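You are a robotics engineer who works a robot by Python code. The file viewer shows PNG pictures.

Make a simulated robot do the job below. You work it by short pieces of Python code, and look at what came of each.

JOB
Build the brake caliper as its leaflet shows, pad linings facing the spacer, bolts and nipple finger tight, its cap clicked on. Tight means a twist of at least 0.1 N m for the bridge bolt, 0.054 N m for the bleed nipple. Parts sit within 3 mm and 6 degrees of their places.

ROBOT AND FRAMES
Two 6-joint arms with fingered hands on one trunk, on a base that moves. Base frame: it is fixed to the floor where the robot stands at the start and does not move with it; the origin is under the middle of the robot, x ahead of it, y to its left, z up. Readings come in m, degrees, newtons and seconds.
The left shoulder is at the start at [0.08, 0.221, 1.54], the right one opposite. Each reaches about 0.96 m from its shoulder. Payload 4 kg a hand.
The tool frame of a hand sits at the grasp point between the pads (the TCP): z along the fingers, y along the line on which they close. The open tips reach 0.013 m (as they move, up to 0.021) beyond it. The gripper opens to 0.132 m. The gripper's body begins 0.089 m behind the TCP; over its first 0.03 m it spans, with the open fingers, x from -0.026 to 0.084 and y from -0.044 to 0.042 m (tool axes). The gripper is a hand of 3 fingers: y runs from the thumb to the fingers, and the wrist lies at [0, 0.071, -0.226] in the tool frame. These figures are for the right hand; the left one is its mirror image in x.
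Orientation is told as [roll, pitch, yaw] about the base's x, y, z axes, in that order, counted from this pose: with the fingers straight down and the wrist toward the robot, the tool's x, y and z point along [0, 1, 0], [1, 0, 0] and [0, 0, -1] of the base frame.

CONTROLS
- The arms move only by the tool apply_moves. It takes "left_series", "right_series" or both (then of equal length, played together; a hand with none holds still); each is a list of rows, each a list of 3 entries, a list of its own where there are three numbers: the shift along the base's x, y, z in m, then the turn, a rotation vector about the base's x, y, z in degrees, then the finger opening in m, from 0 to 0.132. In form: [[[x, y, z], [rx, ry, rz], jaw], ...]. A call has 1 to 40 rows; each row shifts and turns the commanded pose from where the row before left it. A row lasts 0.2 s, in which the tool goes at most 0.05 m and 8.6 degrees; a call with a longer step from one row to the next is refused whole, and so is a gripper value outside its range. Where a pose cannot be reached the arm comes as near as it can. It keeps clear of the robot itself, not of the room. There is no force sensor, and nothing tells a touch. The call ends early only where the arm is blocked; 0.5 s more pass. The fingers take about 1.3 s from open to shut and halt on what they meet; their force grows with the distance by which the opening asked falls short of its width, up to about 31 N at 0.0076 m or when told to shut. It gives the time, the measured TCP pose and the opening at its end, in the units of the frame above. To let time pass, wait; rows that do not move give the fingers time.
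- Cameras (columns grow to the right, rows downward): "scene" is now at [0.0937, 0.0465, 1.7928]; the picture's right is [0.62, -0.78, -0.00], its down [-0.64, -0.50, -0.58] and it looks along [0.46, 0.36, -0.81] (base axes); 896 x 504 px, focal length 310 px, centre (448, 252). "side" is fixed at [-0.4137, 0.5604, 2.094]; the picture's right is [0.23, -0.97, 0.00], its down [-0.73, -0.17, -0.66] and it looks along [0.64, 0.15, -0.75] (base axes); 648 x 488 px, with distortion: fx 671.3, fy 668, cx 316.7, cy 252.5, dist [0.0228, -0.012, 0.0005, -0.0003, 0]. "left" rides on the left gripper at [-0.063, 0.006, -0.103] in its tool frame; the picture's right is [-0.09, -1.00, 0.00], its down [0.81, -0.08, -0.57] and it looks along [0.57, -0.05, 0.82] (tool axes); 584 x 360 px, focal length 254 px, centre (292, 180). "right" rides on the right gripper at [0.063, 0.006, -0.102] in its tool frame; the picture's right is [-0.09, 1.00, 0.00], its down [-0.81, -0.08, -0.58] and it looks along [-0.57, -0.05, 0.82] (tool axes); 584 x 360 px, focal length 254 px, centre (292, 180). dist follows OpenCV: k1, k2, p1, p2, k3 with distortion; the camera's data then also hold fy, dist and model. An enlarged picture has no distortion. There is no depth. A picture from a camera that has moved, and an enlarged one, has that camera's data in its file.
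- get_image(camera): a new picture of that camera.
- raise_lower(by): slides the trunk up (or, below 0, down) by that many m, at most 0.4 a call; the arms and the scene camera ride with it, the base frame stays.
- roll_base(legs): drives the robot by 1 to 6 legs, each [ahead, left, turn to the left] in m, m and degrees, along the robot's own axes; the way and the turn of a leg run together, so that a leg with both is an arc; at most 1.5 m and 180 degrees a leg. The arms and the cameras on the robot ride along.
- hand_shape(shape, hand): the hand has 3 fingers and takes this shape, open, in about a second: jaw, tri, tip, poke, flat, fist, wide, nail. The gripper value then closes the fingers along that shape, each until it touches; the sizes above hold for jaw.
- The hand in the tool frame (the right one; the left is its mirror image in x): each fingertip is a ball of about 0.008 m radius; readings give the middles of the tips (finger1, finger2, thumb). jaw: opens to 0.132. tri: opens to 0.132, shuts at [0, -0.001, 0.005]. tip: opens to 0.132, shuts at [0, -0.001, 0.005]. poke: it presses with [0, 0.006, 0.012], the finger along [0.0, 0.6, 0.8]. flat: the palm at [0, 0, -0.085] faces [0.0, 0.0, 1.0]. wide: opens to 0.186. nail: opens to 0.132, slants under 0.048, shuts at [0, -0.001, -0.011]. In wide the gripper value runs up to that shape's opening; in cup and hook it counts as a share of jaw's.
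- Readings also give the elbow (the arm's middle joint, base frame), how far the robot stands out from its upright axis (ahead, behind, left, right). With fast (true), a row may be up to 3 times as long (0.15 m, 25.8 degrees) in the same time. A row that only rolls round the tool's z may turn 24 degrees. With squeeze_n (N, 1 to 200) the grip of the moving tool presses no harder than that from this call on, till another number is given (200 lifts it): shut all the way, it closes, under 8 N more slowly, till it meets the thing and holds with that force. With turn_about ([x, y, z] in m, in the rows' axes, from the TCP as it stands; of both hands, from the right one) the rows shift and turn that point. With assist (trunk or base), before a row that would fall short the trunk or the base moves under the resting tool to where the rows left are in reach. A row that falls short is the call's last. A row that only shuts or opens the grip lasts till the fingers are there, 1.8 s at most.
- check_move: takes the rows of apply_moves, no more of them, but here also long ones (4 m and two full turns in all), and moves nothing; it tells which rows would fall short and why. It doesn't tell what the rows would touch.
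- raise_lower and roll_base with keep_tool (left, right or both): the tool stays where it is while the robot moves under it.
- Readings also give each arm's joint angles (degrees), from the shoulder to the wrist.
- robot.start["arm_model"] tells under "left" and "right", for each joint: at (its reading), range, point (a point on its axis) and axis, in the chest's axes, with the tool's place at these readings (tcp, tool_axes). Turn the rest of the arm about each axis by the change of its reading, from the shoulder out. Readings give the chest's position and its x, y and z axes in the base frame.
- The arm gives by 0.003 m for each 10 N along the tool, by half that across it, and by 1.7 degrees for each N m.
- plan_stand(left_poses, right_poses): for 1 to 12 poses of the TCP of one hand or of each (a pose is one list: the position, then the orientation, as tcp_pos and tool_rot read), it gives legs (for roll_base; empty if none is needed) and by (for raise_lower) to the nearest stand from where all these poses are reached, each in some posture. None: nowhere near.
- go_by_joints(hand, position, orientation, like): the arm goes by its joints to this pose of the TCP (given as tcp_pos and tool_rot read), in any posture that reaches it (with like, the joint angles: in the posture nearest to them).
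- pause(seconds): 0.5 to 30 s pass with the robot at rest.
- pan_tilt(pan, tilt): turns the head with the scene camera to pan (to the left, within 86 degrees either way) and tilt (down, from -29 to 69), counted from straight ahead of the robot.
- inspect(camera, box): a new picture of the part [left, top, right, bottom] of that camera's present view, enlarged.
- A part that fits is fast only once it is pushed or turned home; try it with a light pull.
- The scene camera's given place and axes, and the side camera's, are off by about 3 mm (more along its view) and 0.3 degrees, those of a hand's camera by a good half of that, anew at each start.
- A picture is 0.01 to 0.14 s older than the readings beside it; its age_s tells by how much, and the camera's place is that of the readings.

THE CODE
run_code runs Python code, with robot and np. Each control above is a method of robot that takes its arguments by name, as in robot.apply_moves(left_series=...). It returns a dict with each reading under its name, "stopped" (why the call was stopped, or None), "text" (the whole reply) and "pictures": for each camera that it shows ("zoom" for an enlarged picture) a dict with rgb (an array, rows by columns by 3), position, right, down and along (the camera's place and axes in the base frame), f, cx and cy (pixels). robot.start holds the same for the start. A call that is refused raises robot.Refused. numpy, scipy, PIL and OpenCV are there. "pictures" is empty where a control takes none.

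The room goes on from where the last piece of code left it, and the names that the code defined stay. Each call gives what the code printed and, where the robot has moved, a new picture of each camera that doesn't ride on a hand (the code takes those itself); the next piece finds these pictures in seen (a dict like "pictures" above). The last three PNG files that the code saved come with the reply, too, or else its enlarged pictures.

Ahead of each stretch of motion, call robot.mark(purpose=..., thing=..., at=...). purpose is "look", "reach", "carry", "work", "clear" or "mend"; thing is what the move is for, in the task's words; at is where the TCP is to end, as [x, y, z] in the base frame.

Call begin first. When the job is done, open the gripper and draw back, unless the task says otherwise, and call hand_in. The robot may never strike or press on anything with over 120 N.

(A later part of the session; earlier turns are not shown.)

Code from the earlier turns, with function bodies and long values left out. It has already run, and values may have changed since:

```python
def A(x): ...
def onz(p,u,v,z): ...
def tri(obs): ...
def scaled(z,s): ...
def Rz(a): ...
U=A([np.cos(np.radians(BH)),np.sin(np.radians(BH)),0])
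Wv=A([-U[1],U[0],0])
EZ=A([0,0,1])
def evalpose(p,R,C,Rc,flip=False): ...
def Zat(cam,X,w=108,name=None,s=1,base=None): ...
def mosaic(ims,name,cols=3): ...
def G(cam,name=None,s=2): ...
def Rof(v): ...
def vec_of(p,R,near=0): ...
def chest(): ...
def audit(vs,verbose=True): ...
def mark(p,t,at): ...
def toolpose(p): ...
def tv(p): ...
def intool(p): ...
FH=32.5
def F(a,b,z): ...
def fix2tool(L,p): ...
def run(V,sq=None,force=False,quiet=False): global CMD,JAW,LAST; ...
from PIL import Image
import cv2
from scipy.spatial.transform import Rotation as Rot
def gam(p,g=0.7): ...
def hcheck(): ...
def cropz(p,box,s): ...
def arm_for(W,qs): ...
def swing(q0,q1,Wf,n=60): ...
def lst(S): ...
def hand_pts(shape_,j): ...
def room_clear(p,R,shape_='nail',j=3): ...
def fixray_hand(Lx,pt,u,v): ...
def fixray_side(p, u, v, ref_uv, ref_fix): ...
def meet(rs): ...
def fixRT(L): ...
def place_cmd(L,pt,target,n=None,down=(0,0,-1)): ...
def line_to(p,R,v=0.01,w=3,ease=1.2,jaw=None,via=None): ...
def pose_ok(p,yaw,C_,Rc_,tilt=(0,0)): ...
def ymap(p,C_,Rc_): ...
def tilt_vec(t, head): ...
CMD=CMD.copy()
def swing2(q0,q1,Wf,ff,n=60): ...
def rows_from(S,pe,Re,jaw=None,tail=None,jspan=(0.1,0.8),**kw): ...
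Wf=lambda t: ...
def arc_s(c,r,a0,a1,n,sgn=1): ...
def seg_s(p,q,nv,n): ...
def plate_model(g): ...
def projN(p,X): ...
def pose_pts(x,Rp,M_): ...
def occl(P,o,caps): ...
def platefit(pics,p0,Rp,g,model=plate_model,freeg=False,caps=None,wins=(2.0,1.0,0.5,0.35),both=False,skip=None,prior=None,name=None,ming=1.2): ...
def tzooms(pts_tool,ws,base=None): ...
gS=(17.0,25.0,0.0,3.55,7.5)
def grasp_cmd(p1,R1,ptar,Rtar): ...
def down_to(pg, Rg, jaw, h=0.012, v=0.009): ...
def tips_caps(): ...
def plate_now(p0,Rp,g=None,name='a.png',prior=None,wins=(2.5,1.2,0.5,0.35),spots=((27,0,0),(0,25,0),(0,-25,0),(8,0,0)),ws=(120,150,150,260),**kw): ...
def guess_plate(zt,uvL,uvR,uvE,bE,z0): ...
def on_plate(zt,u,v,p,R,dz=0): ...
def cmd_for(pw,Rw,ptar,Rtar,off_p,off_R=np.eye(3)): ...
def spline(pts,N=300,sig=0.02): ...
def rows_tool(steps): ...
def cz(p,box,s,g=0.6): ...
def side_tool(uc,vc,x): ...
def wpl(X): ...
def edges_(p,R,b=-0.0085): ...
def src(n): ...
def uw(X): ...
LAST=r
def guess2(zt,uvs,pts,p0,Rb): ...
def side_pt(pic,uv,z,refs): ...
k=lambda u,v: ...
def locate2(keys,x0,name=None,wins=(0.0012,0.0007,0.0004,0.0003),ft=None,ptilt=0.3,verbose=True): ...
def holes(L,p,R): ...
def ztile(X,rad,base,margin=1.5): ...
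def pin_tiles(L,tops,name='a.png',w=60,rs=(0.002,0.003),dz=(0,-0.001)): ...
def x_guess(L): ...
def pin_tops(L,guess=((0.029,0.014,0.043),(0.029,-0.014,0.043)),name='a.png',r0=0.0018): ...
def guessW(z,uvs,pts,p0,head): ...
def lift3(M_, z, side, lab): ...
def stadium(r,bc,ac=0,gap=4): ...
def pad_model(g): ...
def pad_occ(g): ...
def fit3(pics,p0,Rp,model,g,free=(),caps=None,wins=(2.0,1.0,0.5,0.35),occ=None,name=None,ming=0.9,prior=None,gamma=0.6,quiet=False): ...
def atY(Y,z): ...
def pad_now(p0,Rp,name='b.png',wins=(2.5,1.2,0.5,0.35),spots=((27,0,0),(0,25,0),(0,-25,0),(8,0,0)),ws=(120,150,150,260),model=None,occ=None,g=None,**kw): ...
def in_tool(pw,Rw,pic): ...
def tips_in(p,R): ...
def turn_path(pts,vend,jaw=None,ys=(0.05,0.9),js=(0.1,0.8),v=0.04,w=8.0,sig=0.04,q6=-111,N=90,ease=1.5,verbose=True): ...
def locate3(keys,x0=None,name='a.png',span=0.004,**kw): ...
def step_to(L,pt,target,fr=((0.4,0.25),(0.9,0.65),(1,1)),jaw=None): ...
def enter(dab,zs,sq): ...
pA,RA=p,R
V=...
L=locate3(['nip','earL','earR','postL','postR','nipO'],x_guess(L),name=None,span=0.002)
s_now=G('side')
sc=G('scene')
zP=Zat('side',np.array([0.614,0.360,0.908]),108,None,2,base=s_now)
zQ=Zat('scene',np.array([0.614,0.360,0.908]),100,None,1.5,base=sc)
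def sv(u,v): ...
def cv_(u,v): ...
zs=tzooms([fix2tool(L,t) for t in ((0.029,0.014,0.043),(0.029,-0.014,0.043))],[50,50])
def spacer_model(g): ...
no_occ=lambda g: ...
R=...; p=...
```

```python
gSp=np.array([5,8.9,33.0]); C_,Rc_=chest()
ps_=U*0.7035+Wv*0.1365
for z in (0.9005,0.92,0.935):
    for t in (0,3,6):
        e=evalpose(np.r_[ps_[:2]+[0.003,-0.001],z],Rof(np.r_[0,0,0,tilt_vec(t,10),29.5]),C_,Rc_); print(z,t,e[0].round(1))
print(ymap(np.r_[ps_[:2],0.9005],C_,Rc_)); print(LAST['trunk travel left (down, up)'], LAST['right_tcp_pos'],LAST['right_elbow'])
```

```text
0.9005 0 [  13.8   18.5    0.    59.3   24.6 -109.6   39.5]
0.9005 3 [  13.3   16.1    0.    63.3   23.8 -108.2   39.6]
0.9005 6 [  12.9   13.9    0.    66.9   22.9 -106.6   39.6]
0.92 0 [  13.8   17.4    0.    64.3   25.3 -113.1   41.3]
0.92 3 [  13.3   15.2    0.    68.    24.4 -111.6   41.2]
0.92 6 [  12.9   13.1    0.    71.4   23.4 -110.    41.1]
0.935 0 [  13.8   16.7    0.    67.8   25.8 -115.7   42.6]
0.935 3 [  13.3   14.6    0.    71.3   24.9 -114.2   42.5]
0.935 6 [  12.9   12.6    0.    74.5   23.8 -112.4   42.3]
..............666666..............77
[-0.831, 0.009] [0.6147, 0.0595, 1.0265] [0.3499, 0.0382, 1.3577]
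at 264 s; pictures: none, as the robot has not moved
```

```python
vend=np.r_[ps_[:2]+[0.003,-0.001],0.927,tilt_vec(4,10),29.5]
V=turn_path([np.r_[0.55,0.85,1.0],np.r_[0.57,0.60,0.975],np.r_[0.62,0.39,0.95]],vend,jaw=0.098,ys=(0.12,0.92),v=0.045,w=8,q6=-112.5)
print(V.round(3)); print([room_clear(x[:3],Rof(x),'tip',95) for x in V[::2]])
```

```text
rows 18 max lean 21.0 q6 min -112.5 max joint step [ 4.  6.  0. 11.  8.  7. 11.] {'joint': (2.466, 16), 'elbow': (63.039, 0), 'leaf': (0.105, 1), 'camleaf': (0.081, 1), 'post': (0.034, 4), 'wall': (0.069, 0)}
[[  0.551   0.917   1.001  -0.33   -0.793 -57.384   0.094]
 [  0.551   0.875   1.     -0.329  -0.793 -57.384   0.094]
 [  0.552   0.834   0.998  -0.236  -1.    -52.607   0.094]
 [  0.554   0.794   0.994   0.363  -1.8   -45.215   0.095]
 [  0.557   0.758   0.991   2.354  -4.343 -38.509   0.095]
 [  0.56    0.727   0.988   5.053  -8.344 -32.804   0.095]
 [  0.562   0.697   0.985   7.345 -12.743 -27.262   0.096]
 [  0.565   0.664   0.981   8.624 -16.847 -21.298   0.096]
 [  0.568   0.629   0.978   8.598 -20.055 -14.821   0.096]
 [  0.572   0.593   0.974   7.436 -22.033  -8.07    0.097]
 [  0.58    0.557   0.97    5.69  -23.105  -1.279   0.097]
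 [  0.589   0.521   0.966   3.796 -23.782   5.517   0.097]
 [  0.597   0.485   0.961   1.878 -24.083  12.336   0.098]
 [  0.606   0.449   0.957   0.058 -23.419  19.177   0.098]
 [  0.613   0.419   0.953  -0.949 -19.526  24.966   0.098]
 [  0.619   0.393   0.947  -0.895 -13.754  29.5     0.098]
 [  0.624   0.364   0.933   0.14   -6.365  29.5     0.098]
 [  0.625   0.354   0.927   0.695  -3.939  29.5     0.098]]
[(np.float64(0.128), np.float64(0.074), np.float64(0.988)), (np.float64(0.067), np.float64(0.095), np.float64(0.985)), (np.float64(0.039), np.float64(0.115), np.float64(0.977)), (np.float64(0.067), np.float64(0.147), np.float64(0.965)), (np.float64(0.08), np.float64(0.22), np.float64(0.949)), (np.float64(0.101), np.float64(1.0), np.float64(0.936)), (np.float64(0.139), np.float64(1.0), np.float64(0.926)), (np.float64(0.165), np.float64(1.0), np.float64(0.924)), (np.float64(0.192), np.float64(1.0), np.float64(0.915))]
at 264 s; pictures: none, as the robot has not moved
```

```python
V=turn_path([np.r_[0.54,0.83,1.0],np.r_[0.555,0.60,0.98],np.r_[0.618,0.39,0.955]],vend,jaw=0.098,ys=(0.12,0.92),v=0.045,w=8,q6=-112.5)
mark('reach','spacer',np.r_[vend[:2],0.9005]); run(V)
pl=G('left','a.png',2); print(tv(pl)-CMD); print(LAST['left_fingertips'])
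Rw=Rot.from_rotvec(np.cross(EZ,[-0.0544,0.1435,0.988])).as_matrix()@Rz(119.5); pw=np.r_[ps_[:2],0.8982]
p,R=in_tool(pw,Rw,pl); print(p,R.round(3))
im=scaled(intool(pl),2); I=im['rgb'].copy(); M_,lab=spacer_model(gSp)
for u,v in projN(im,p+M_[:,:3]/1000@R.T): cv2.circle(I,(int(u),int(v)),1,(0,255,0),-1)
Image.fromarray(I).save('a.png')
```

```text
rows 18 max lean 22.5 q6 min -112.6 max joint step [ 4.  7.  0. 12.  8.  7. 11.] {'joint': (2.351, 16), 'elbow': (63.365, 0), 'leaf': (0.095, 2), 'camleaf': (0.076, 1), 'post': (0.049, 4), 'wall': (0.07, 0)}
t 267.7 stop None | tcp [0.6211 0.3557 0.9273] tilt [ 0.7 -3.5] yaw 29.27 | meas-cmd mm [-4.2  1.3  0.3] [ 0.01  0.44 -0.23] | open 0.0975 trunk 1.5785
[-0.0042  0.0019  0.0008 -0.0642  0.3312 -0.2053]
[[-0.0119, 0.0559, 0.0061], [0.0122, 0.0573, 0.0041], [-0.0003, -0.0577, 0.0043]]
[-0.0008 -0.0012  0.0296] [[ 0.991 -0.003  0.13 ]
 [-0.014 -0.997  0.082]
 [ 0.13  -0.083 -0.988]]
at 268 s; pictures: scene, side, a.png
```

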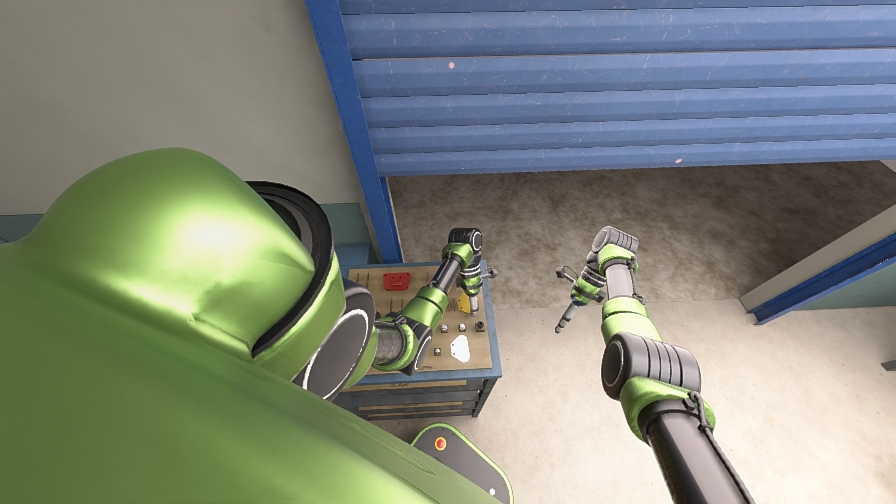

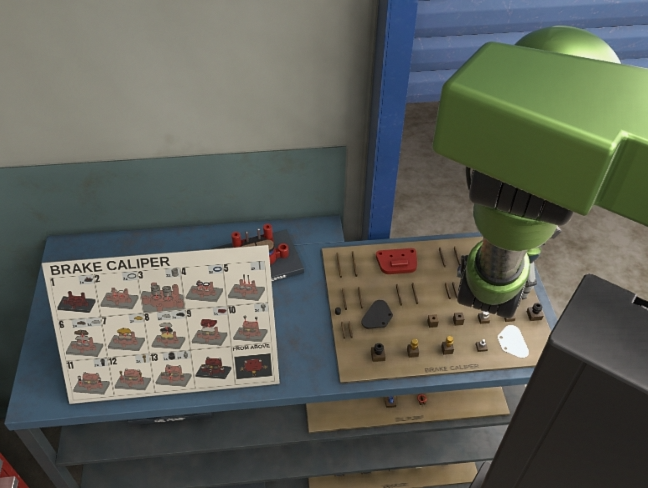

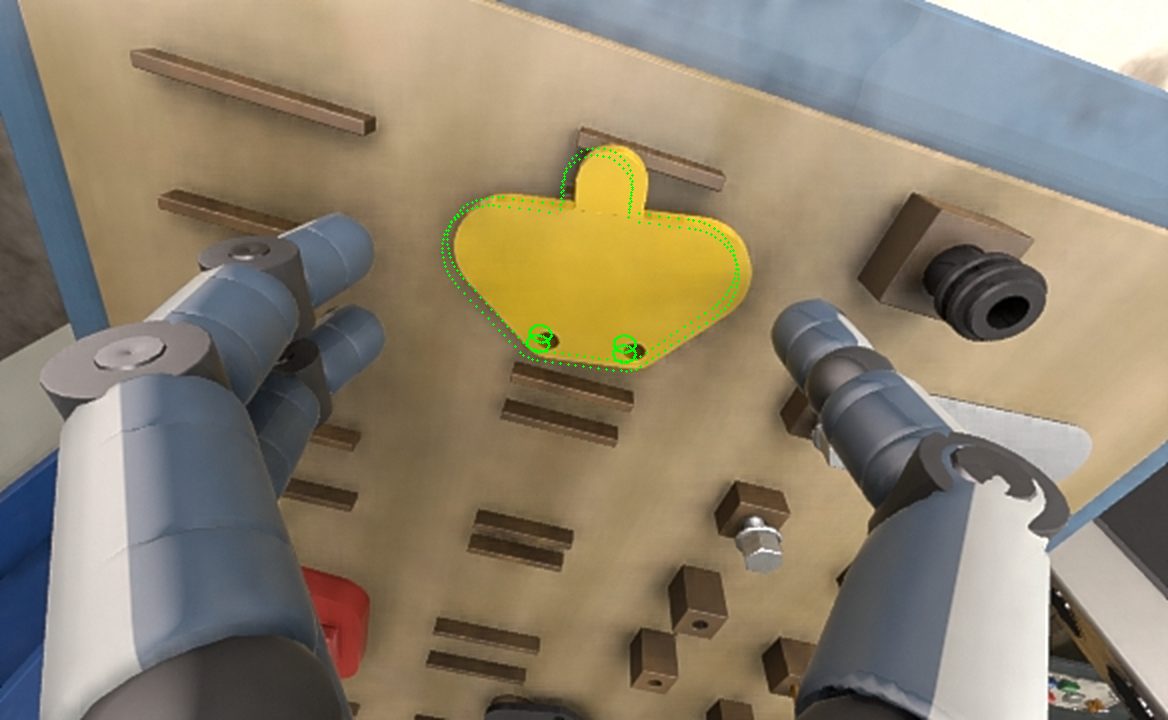

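```python
def sp_now(p0,Rp,**kw):
    return pad_now(p0,Rp,model=spacer_model,occ=no_occ,g=gSp,spots=((27,0,0),(0,25,0),(0,-25,0),(2,0,0)),ws=kw.pop('ws',(120,150,150,290)),gamma=1,**kw)
p,R,_=sp_now(p+[0,-0.003,0],R,wins=(2.5,1.2,0.5,0.35),ws=(100,120,120,230))
pT,RT=toolpose(pl); pw=pT+RT@p; Rw=RT@R
print(uw(pw),'heading',np.degrees(np.arctan2(Rw[1,0],Rw[0,0]))%360,'tilt',np.degrees(np.arccos(Rw[2,2])))
for v in [(0,42,-5),(0,42,0),(8,-40,-5),(8,-40,0),(-8,-40,-5),(-8,-40,0),(36.5,-14,-5),(36.5,14,-5)]: print(v,uw(pw+Rw@A(v)/1000))
zz=scaled(pl,2); print('far rail front',uw(onz(zz,364,126,0.8955)),'sleeve top',[uw(onz(zz,1008,311,z)) for z in (0.92,0.925,0.93)],'right rail',uw(onz(zz,578,141,0.8955)),uw(onz(zz,721,184,0.8955)))
```

```text
part at [-1.87 -4.63 29.74] a [ 0.9912 -0.0082  0.1322] up [ 0.1325  0.0849 -0.9875] n 529 inl 491 med 0.039 g [ 5.   8.9 33. ]
[700.3 134.8 897.9] heading 119.27333387380357 tilt 8.945934193525607
(0, 42, -5) [659.  126.5 894. ]
(0, 42, 0) [659.  127.3 898.9]
(8, -40, -5) [738.2 148.9 890.7]
(8, -40, 0) [738.2 149.7 895.7]
(-8, -40, -5) [741.1 133.4 893.2]
(-8, -40, 0) [741.1 134.2 898.1]
(36.5, -14, -5) [707.5 172.  887. ]
(36.5, 14, -5) [680.  167.  887.7]
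far rail front [768.8 116.3 895.5] sleeve top [array([607.6, 106.7, 920. ]), array([612.3, 105.4, 925. ]), array([617. , 104.1, 930. ])] right rail [715.8 104.3 895.5] [677.5 103.7 895.5]
at 268 s; pictures: b.png
```

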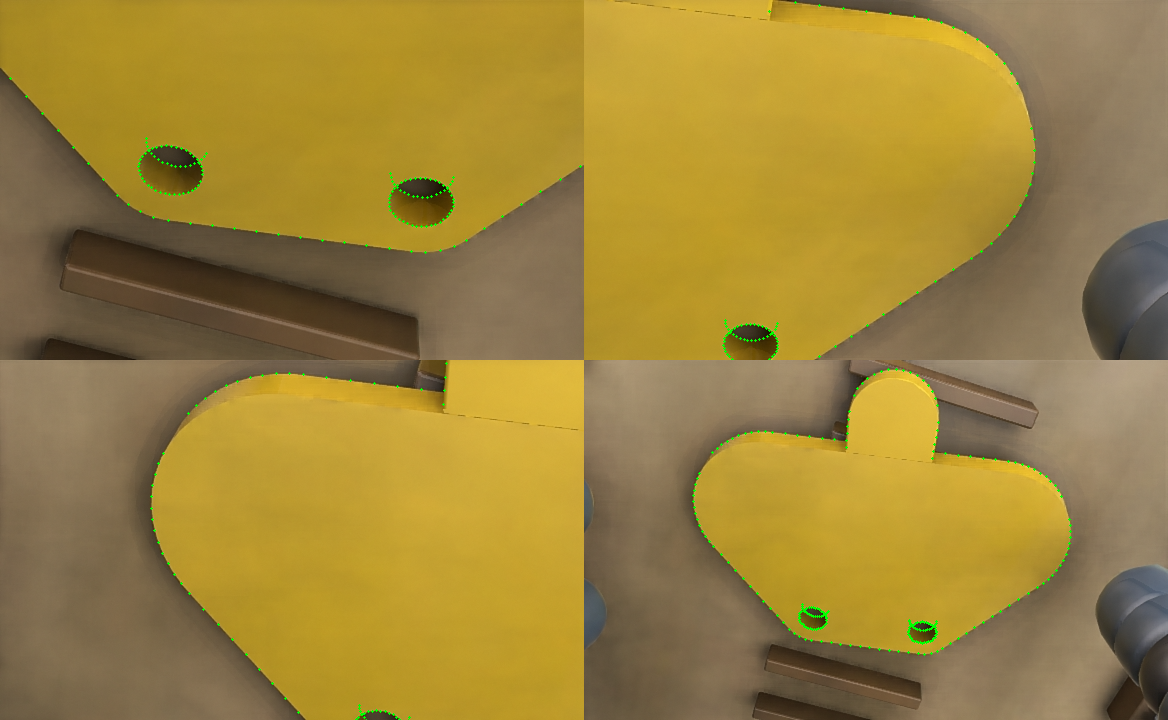

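```python
off=tv(pl)-CMD
Rh=Rof([0,0,0,0,0,29.3]); pm=pw-Rw[:,2]*0.0025
tcp=pm-Rh@np.array([0.0006,0.0023,0]); tcp[2]=0.9008
Rg=Rof([0,0,0,-off[3],-off[4],29.3-off[5]]); pg=tcp-off[:3]
V=down_to(pg,Rg,0.092,h=0.011,v=0.009); print(V.round(4),audit(V))
run(V)
pl=G('left','a.png',2); print(tv(pl)-CMD)
p,R,_=sp_now(*in_tool(pw,Rw,pl)); tips_in(p,R)
print('mat at tool z',((p+R@A([0.0365,-0.014,-0.005]))*1000).round(2),LAST['left_fingertips'])
```

```text
[[ 0.6248  0.3534  0.9242  0.5825 -3.2974 29.5009  0.0969]
 [ 0.6236  0.351   0.9173  0.3134 -1.757  29.5032  0.0944]
 [ 0.6225  0.3489  0.9104  0.0642 -0.3312 29.5053  0.092 ]
 [ 0.6225  0.3488  0.903   0.0642 -0.3312 29.5053  0.092 ]
 [ 0.6225  0.3488  0.9     0.0642 -0.3312 29.5053  0.092 ]] {'joint': (2.91, 0), 'elbow': (59.834, 4), 'leaf': (0.359, 0), 'camleaf': (0.597, 0), 'post': (0.197, 0), 'wall': (1.165, 2)}
t 269.9 stop None | tcp [0.619  0.3495 0.902 ] tilt [ 0.15 -0.26] yaw 29.3 | meas-cmd mm [-3.5  0.7  2. ] [ 0.08  0.07 -0.21] | open 0.0915 trunk 1.5785
[-0.0043  0.0024  0.0009  0.0902  0.1514 -0.2661]
part at [1.56 1.99 3.13] a [0.988  0.     0.1547] up [ 0.1546  0.0284 -0.9876] n 599 inl 508 med 0.045 g [ 5.   8.9 33. ]
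tips in part frame [[-13.3, -52.5, -2.6], [10.8, -53.3, 1.4], [-0.9, 55.4, -2.4]]
mat at tool z [36.79 15.84 14.1 ] [[-0.0126, 0.0531, 0.0051], [0.0118, 0.054, 0.0049], [0.0002, -0.0548, 0.0038]]
at 270 s; pictures: scene, side, a.png, b.png
```

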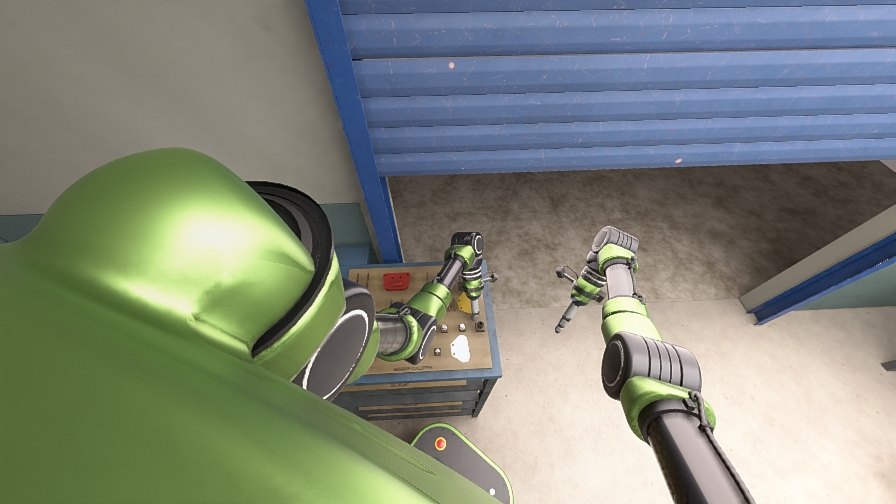

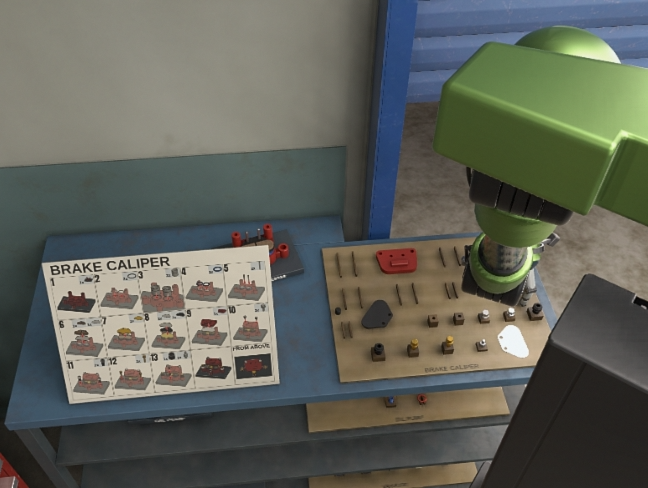

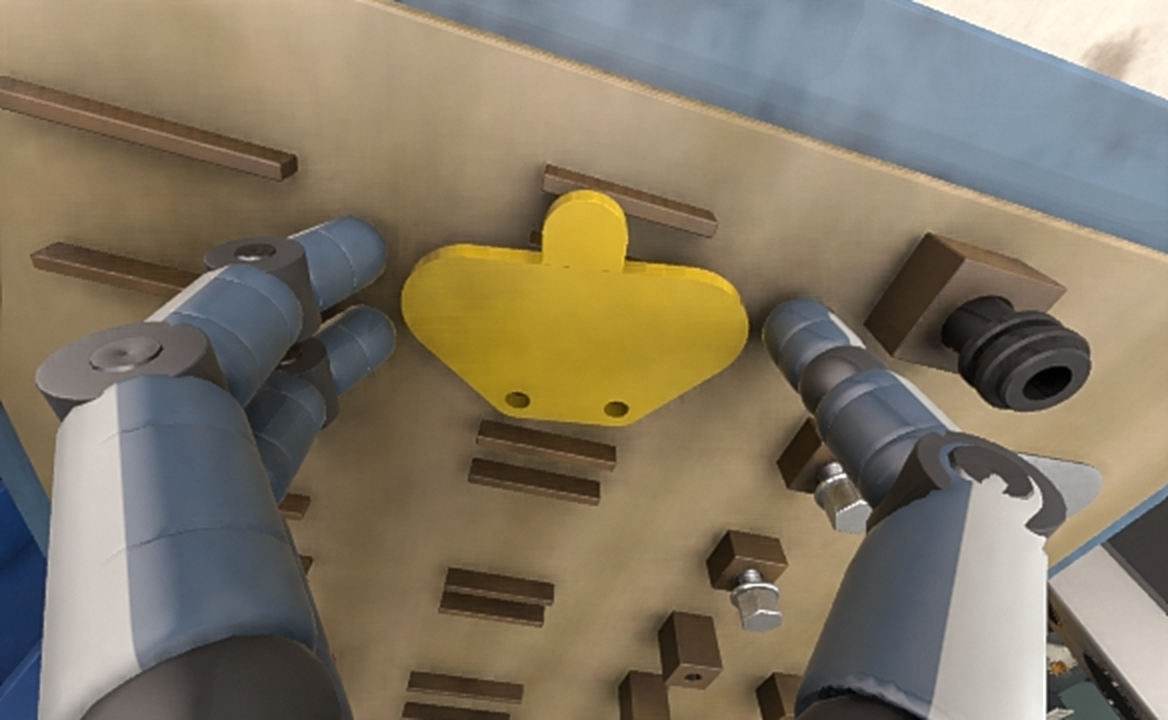

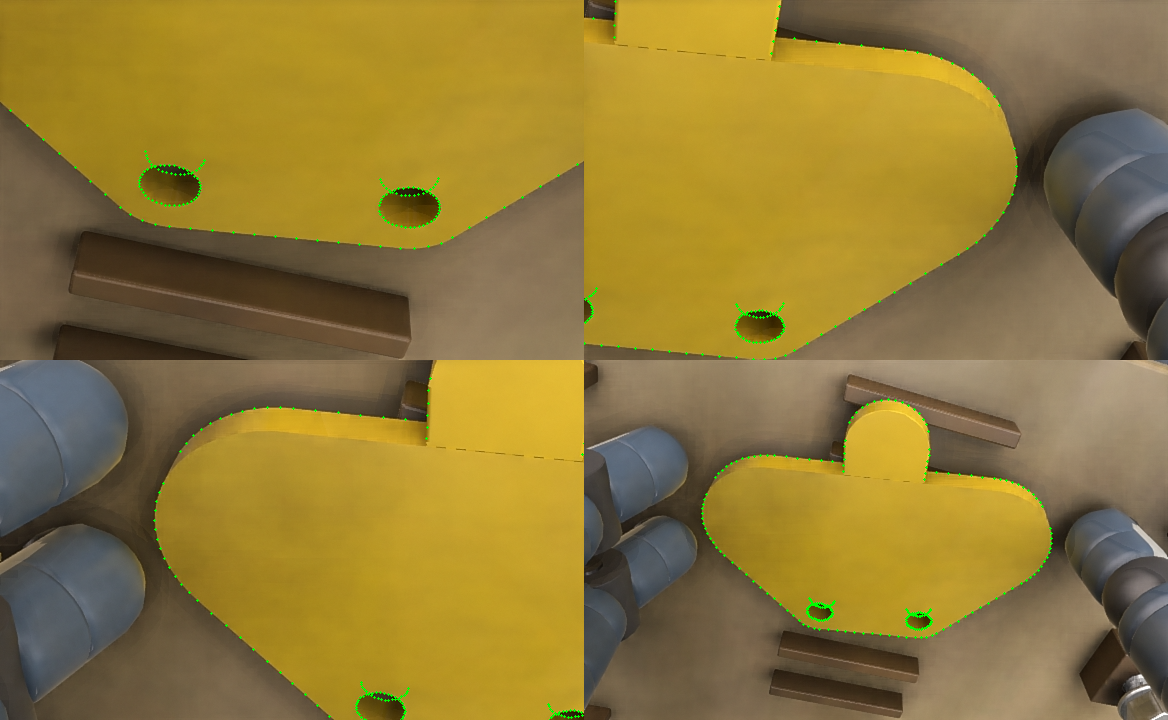

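```python
V=rows_tool([(0.6,0,0.6,0.087),(1.0,0,0.9,0.083),(1.0,0,0.9,0.078),(1.0,0,0.9,0.070),(1.0,0,0.9,0.070)])
run(V,sq=15)
p,R,_=sp_now(p-[0.001,0,0.0009],R); tips_in(p,R)
```

```text
t 272.1 stop None | tcp [0.6186 0.35   0.9022] tilt [ 0.11 -0.4 ] yaw 29.3 | meas-cmd mm [-3.4  0.3  3.1] [ 0.04 -0.07 -0.21] | open 0.0739 trunk 1.5785
part at [1.73 3.67 3.13] a [ 0.9879 -0.006   0.1548] up [ 0.1549  0.0375 -0.9872] n 552 inl 467 med 0.044 g [ 5.   8.9 33. ]
tips in part frame [[-13.5, -42.4, -2.6], [10.4, -46.2, 1.3], [-0.6, 46.6, -2.6]]
at 272 s; pictures: scene, side, b.png
```

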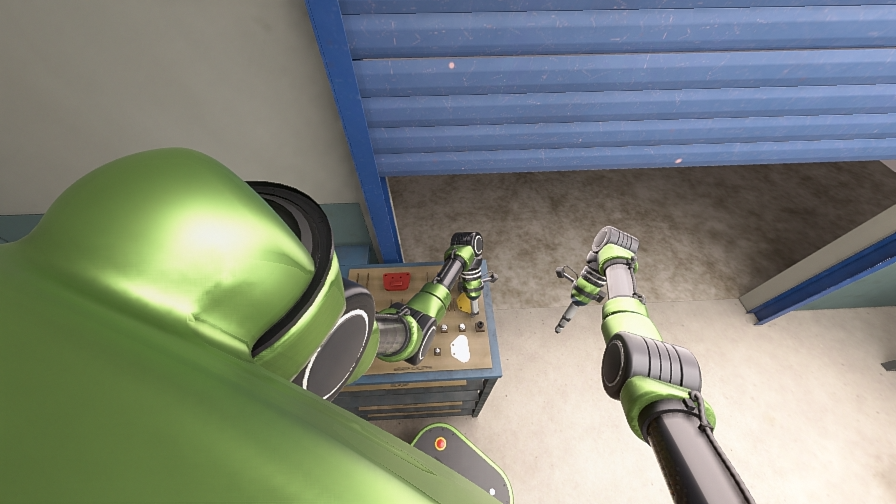

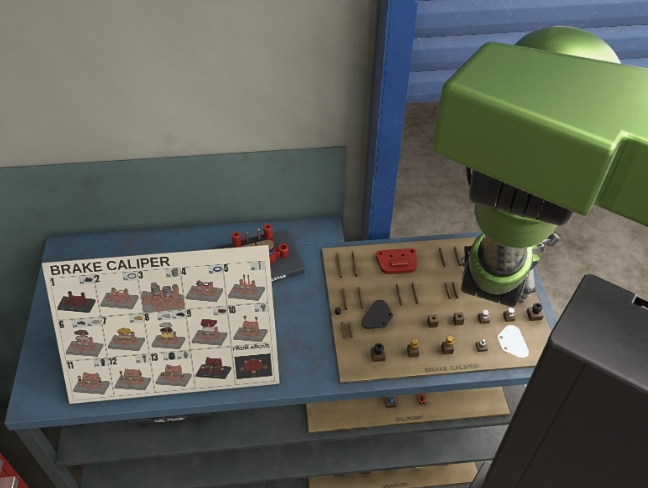

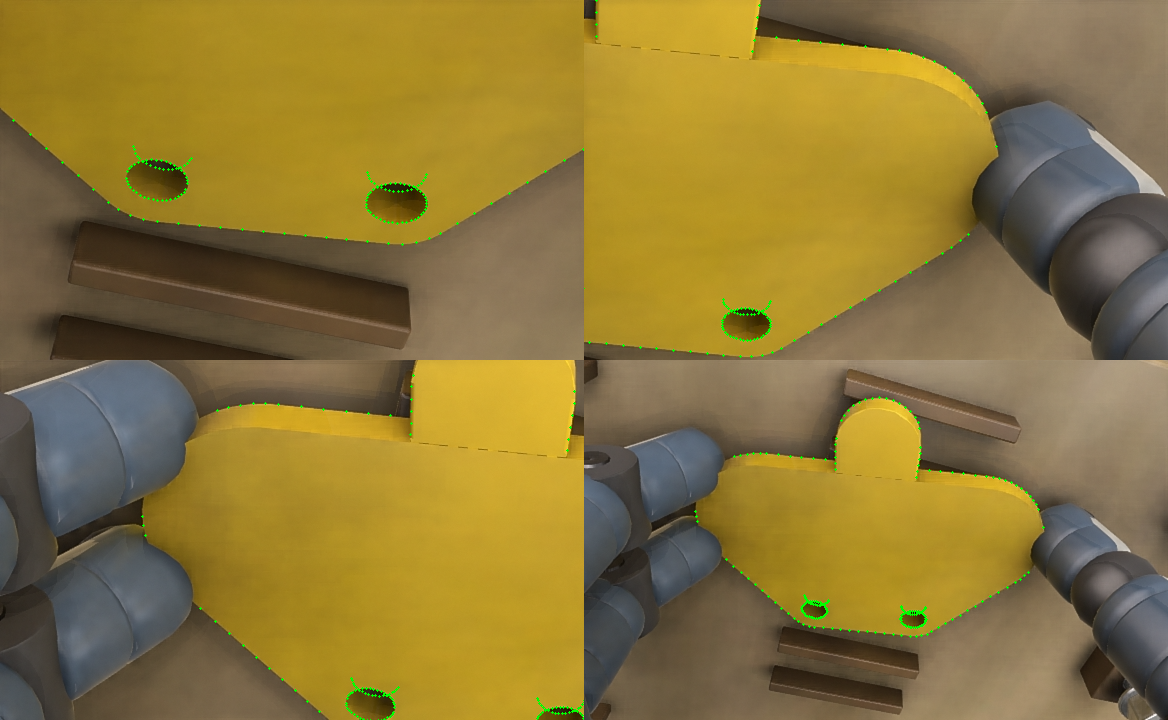

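```python
c0=CMD.copy()
V=np.array([np.r_[c0[:3]+[0,0,z/1000],c0[3:5]+A(tilt_vec(t,10)),c0[5],0.069] for z,t in ((1.5,0),(6,0),(15,1.5),(24,3.5))])
mark('carry','spacer',F(0,0,0.025)); run(V,sq=15)
p,R,_=sp_now(p,R); tips_in(p,R); pS,RS=p,R
pg,Rg=cmd_for(F(0,0,0.043+0.005+0.014),Rz(FH),pS,RS,np.array([-0.0035,0.0015,0.001])); vend=vec_of(pg,Rg,-57); print(vend)
V=turn_path([np.r_[0.615,0.39,0.965],np.r_[0.555,0.60,0.99],np.r_[0.535,0.84,1.008]],vend,ys=(0.05,0.88),v=0.04,w=7.5,q6=-112.5)
print(V.round(3)); print([room_clear(x[:3],Rof(x),'tip',75) for x in V[::2]])
```

```text
t 273.5 stop None | tcp [0.6181 0.3495 0.9242] tilt [ 0.57 -3.46] yaw 29.27 | meas-cmd mm [-3.9 -0.2  1.1] [-0.1   0.31 -0.24] | open 0.0733 trunk 1.5785
part at [1.74 3.36 3.23] a [ 0.9858 -0.0065  0.1681] up [ 0.1682  0.0383 -0.985 ] n 569 inl 483 med 0.043 g [ 5.   8.9 33. ]
tips in part frame [[-13.5, -42.7, -2.6], [10.8, -44.3, 2.1], [-0.6, 46.3, -2.5]]
[  0.5505   0.9308   0.9927   3.3135  -9.3634 -57.6883]
rows 19 max lean 21.0 q6 min -112.4 max joint step [ 4.  6.  0. 11.  7.  7. 11.] {'joint': (2.55, 1), 'elbow': (67.601, 18), 'leaf': (0.075, 15), 'camleaf': (0.065, 16), 'post': (0.072, 13), 'wall': (0.102, 18)}
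[[  0.621   0.357   0.931   0.112  -6.078  29.505   0.069]
 [  0.617   0.378   0.95   -1.004 -12.657  27.907   0.069]
 [  0.613   0.397   0.962  -1.287 -18.347  23.695   0.069]
 [  0.606   0.42    0.968  -0.856 -23.78   19.297   0.069]
 [  0.596   0.455   0.973   0.988 -25.526  13.111   0.069]
 [  0.586   0.49    0.977   3.117 -26.121   6.806   0.069]
 [  0.576   0.525   0.981   5.3   -26.246   0.512   0.069]
 [  0.566   0.56    0.985   7.391 -25.837  -5.792   0.069]
 [  0.557   0.596   0.989   9.039 -24.459 -12.114   0.069]
 [  0.552   0.632   0.992   9.764 -21.98  -18.378   0.069]
 [  0.549   0.666   0.995   9.228 -18.557 -24.371   0.069]
 [  0.547   0.699   0.997   7.479 -14.618 -29.969   0.069]
 [  0.544   0.732   1.      5.125 -10.994 -35.657   0.069]
 [  0.541   0.769   1.003   3.427  -8.99  -42.061   0.069]
 [  0.538   0.807   1.005   3.095  -8.833 -48.553   0.069]
 [  0.537   0.844   1.006   3.237  -9.2   -55.108   0.069]
 [  0.542   0.882   1.001   3.314  -9.363 -57.688   0.069]
 [  0.548   0.919   0.995   3.314  -9.363 -57.688   0.069]
 [  0.551   0.931   0.993   3.314  -9.363 -57.688   0.069]]
[(np.float64(0.199), np.float64(1.0), np.float64(0.914)), (np.float64(0.181), np.float64(1.0), np.float64(0.937)), (np.float64(0.171), np.float64(1.0), np.float64(0.941)), (np.float64(0.133), np.float64(1.0), np.float64(0.949)), (np.float64(0.111), np.float64(0.272), np.float64(0.96)), (np.float64(0.096), np.float64(0.176), np.float64(0.973)), (np.float64(0.082), np.float64(0.161), np.float64(0.983)), (np.float64(0.09), np.float64(0.146), np.float64(0.99)), (np.float64(0.124), np.float64(0.131), np.float64(0.987)), (np.float64(0.149), np.float64(0.107), np.float64(0.979))]
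at 273 s; pictures: scene, side, b.png
```

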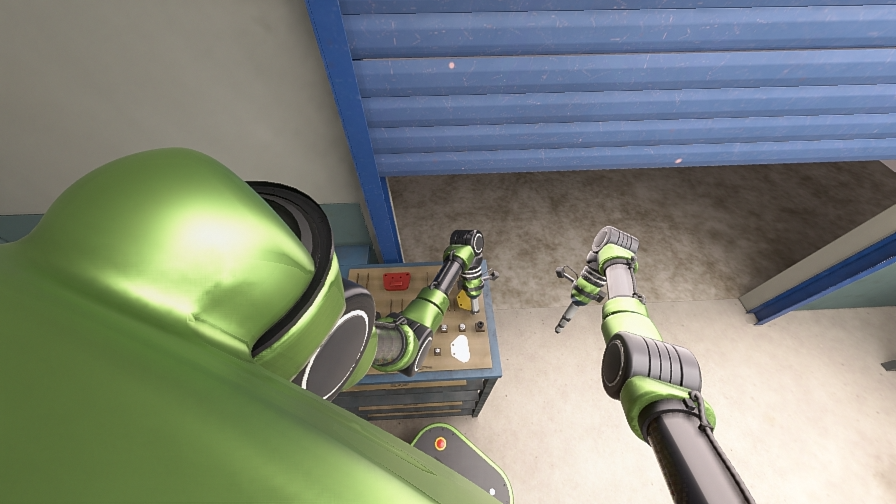

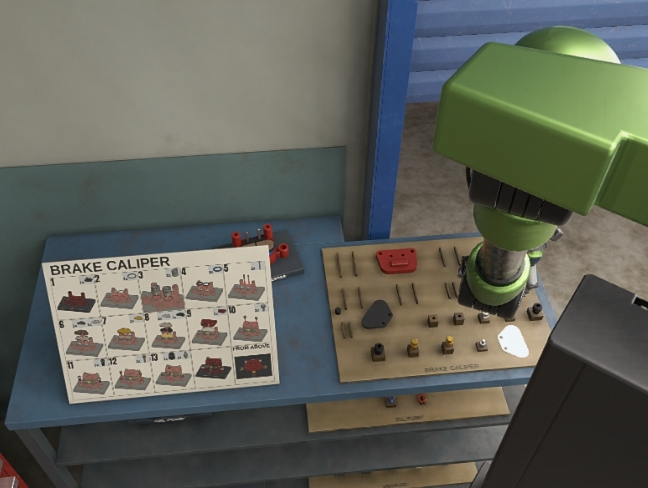

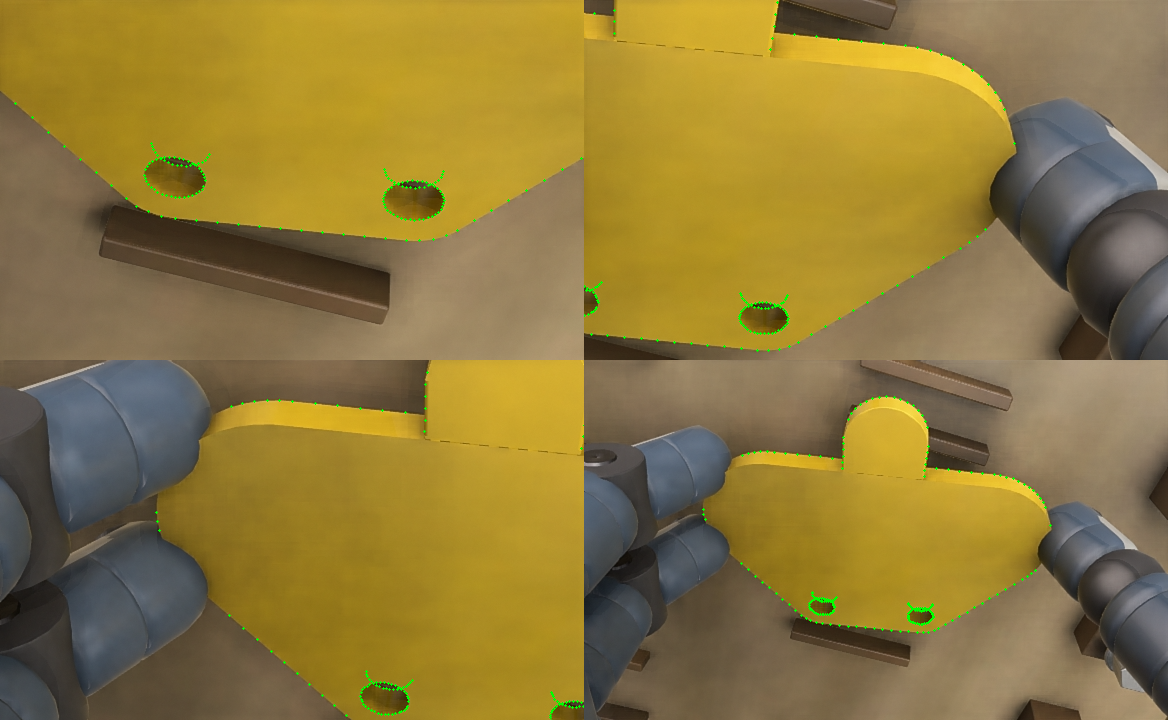

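```python
V=turn_path([np.r_[0.615,0.39,0.965],np.r_[0.555,0.60,0.99],np.r_[0.535,0.84,1.008]],vend,ys=(0.05,0.88),v=0.036,w=7,q6=-112.5)
mark('carry','spacer',pg); run(V,sq=15)
pl=G('left','c.png',2); print(tv(pl)-CMD)
p,R,_=sp_now(pS,RS); tips_in(p,R); pS,RS=p,R
L=locate3(['nip','earL','earR','nipO','earLO','earRO']); holes(L,pS,RS)
```

```text
rows 20 max lean 21.0 q6 min -112.4 max joint step [ 4.  6.  0. 11.  7.  7. 10.] {'joint': (2.573, 1), 'elbow': (67.601, 19), 'leaf': (0.075, 16), 'camleaf': (0.066, 17), 'post': (0.072, 13), 'wall': (0.102, 19)}
t 278.0 stop None | tcp [0.5463 0.9328 0.9938] tilt [ 3.42 -9.19] yaw -57.73 | meas-cmd mm [-4.2  2.   1.1] [ 0.11  0.18 -0.04] | open 0.0732 trunk 1.5771
[-0.0033  0.0016  0.0015  0.0724  0.0049 -0.1239]
part at [2.44 3.68 4.16] a [ 0.9891 -0.0073  0.1473] up [ 0.1475  0.0489 -0.9878] n 340 inl 164 med 0.125 g [ 5.   8.9 33. ]
tips in part frame [[-14.4, -42.3, -1.1], [9.9, -43.9, 3.1], [-1.4, 46.6, -2.2]]
fix [ 0.5514  0.9308  0.9299 -0.2428 -0.0659 32.3197] 
 tool in fixture mm [-2.67  3.29 64.36] [ -1.9   -9.79 -90.15] {'nip': (120, 120, 4.36), 'earL': (120, 120, 7.35), 'earR': (120, 120, 7.35), 'nipO': (117, 117, np.float64(8.89)), 'earLO': (86, 103, np.float64(11.43)), 'earRO': (90, 110, np.float64(11.4))}
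hole in fixture [29.38 13.56 61.69]
hole in fixture [ 29.46 -14.44  61.24]
origin [ 0.42 -0.52 60.8 ] yaw 0.15 up [-0.0229 -0.0162  0.9996]
at 278 s; pictures: scene, side, c.png, b.png, a.png
```

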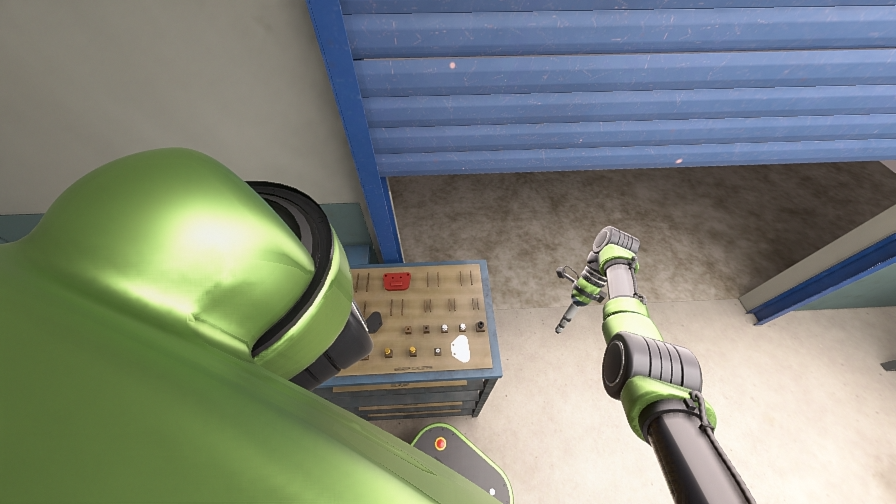

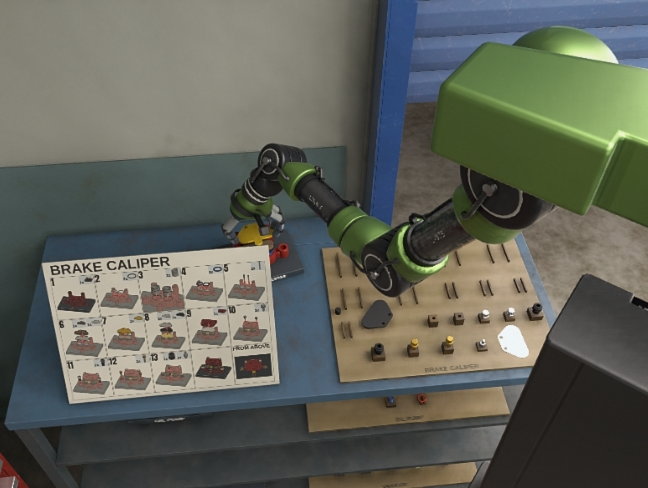

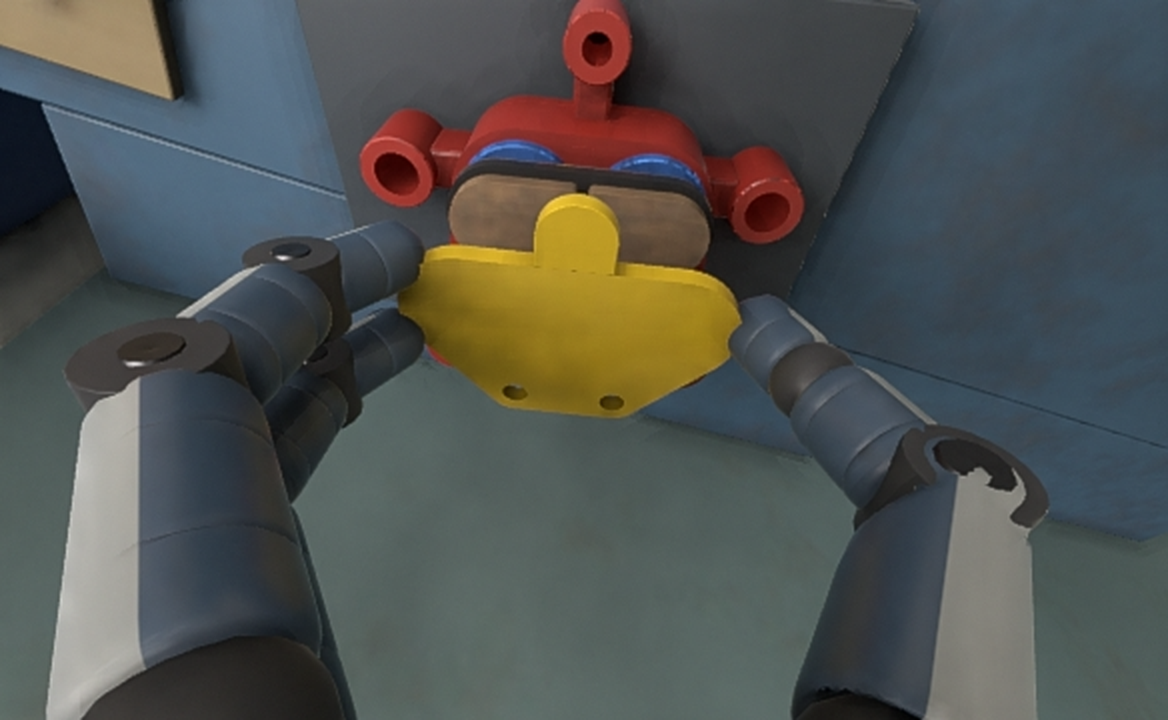

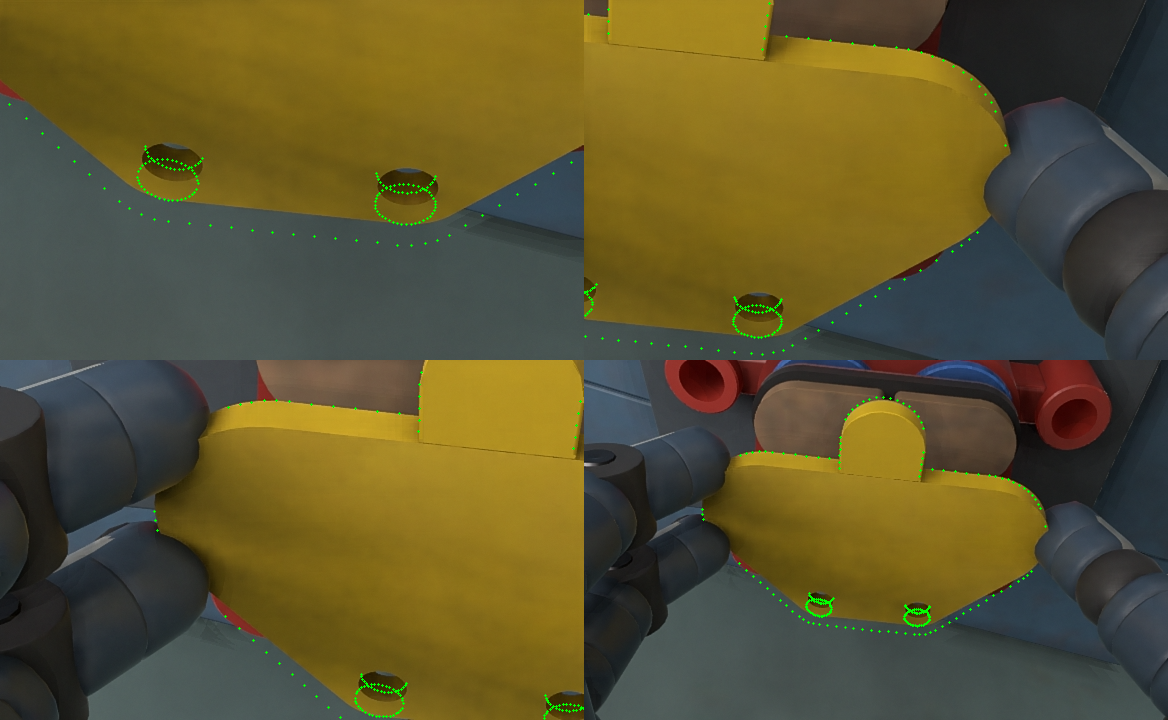

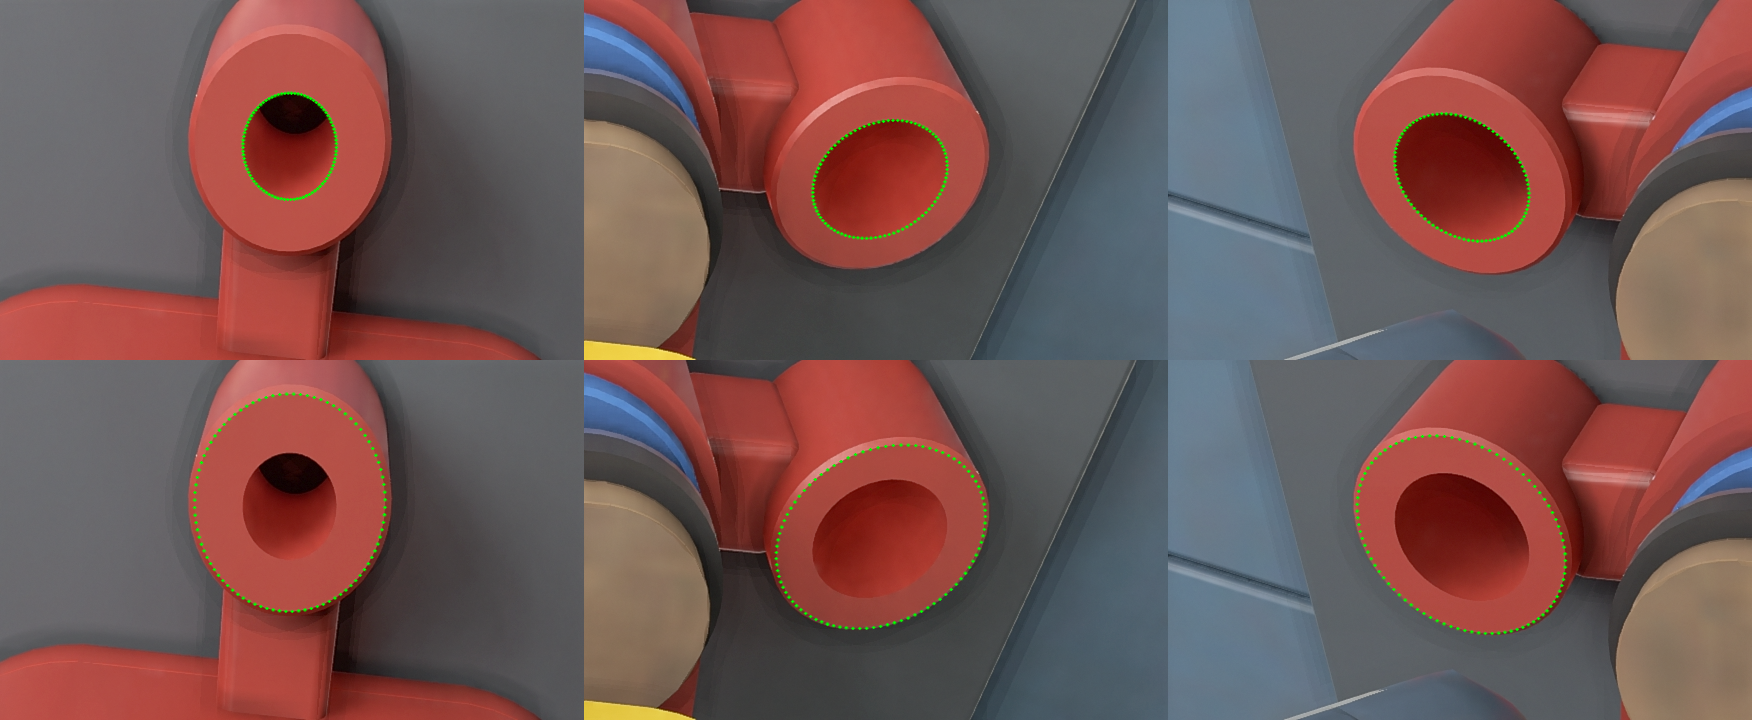

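```python
zz=intool(scaled(pl,2))
p,R=guess2(zz,[(611,402),(515,392),(615,274),(533,266),(738,315),(399,295)],[(29,14,0),(29,-14,0),(-17,8.9,0),(-17,-8.9,0),(-3,41.7,0),(0,-42,0)],pS,RS)
p,R,_=sp_now(p,R,wins=(2.5,1.5,1,0.5,0.35)); tips_in(p,R); pS,RS=p,R; holes(L,pS,RS)
```

```text
part at [1.93 3.49 4.03] a [ 0.9741 -0.01    0.226 ] up [ 0.2263  0.0476 -0.9729] n 575 inl 471 med 0.047 g [ 5.   8.9 33. ]
tips in part frame [[-13.7, -42.5, -2.3], [10.2, -44.1, 3.9], [-0.8, 46.4, -2.3]]
hole in fixture [28.83 13.74 59.39]
hole in fixture [ 28.88 -14.25  58.96]
origin [-0.1  -0.33 60.84] yaw 0.15 up [ 0.0573 -0.0153  0.9982]
at 278 s; pictures: b.png
```

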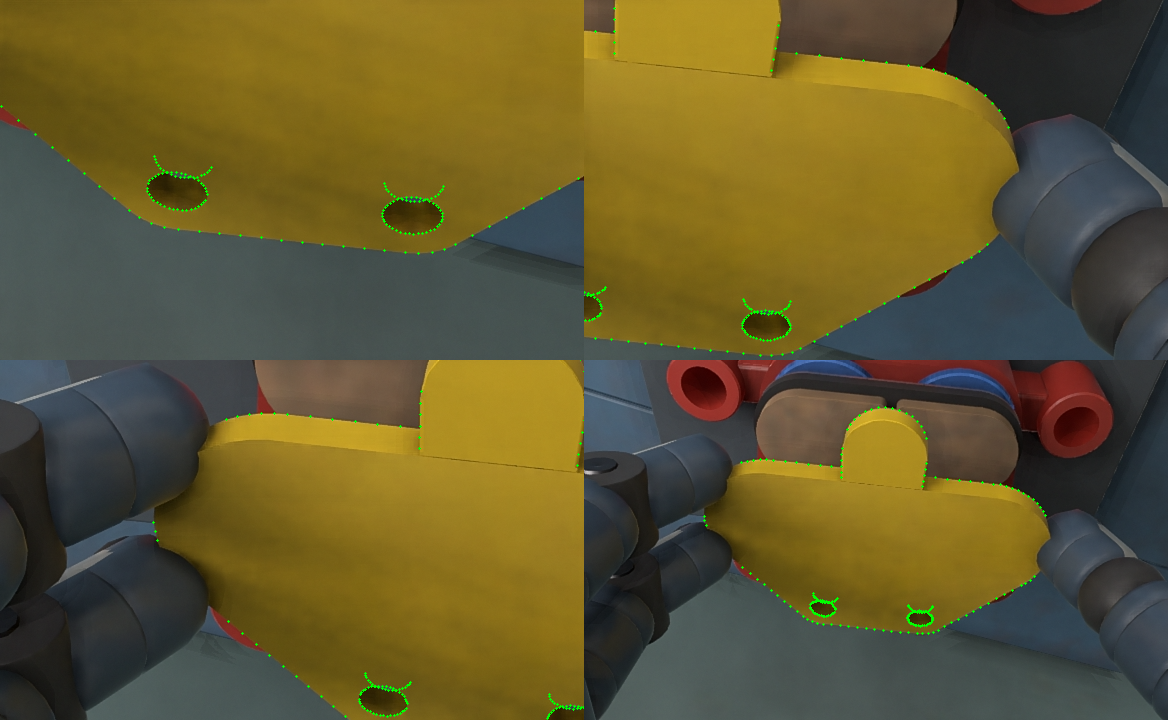

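```python
enter((1.0,0.4),(4,8,10.3,11.8,13.3,15.5,18,20.5),15)
pl=G('left','c.png',2)
L=locate3(['nip','earL','earR','nipO'],x_guess(L),name=None,span=0.002)
p,R,_=sp_now(pS,RS,wins=(3,2,1,0.5,0.35)); tips_in(p,R); pS,RS=p,R; holes(L,pS,RS)
```

```text
t 280.0 stop None | tcp [0.5474 0.9335 0.9739] tilt [ 3.34 -9.24] yaw -57.72 | meas-cmd mm [-3.8  1.8  1.7] [ 0.03  0.12 -0.04] | open 0.0732 trunk 1.5771
fix [ 0.551   0.9307  0.9281 -0.3593  0.1209 32.3824] 
 tool in fixture mm [-2.03  3.79 44.17] [ -1.86  -9.91 -90.14] {'nip': (120, 120, 4.36), 'earL': (118, 120, 7.35), 'earR': (101, 103, 7.35), 'nipO': (117, 117, np.float64(8.89))}
part at [1.83 3.5  3.86] a [ 0.9725 -0.0094  0.2325] up [ 0.2327  0.0469 -0.9714] n 535 inl 378 med 0.066 g [ 5.   8.9 33. ]
tips in part frame [[-13.5, -42.5, -2.5], [10.3, -44.1, 3.8], [-0.7, 46.4, -2.4]]
hole in fixture [29.34 14.23 39.22]
hole in fixture [ 29.38 -13.77  38.79]
origin [ 0.42  0.16 40.8 ] yaw 0.13 up [ 0.0618 -0.0155  0.998 ]
at 280 s; pictures: scene, side, c.png, b.png
```

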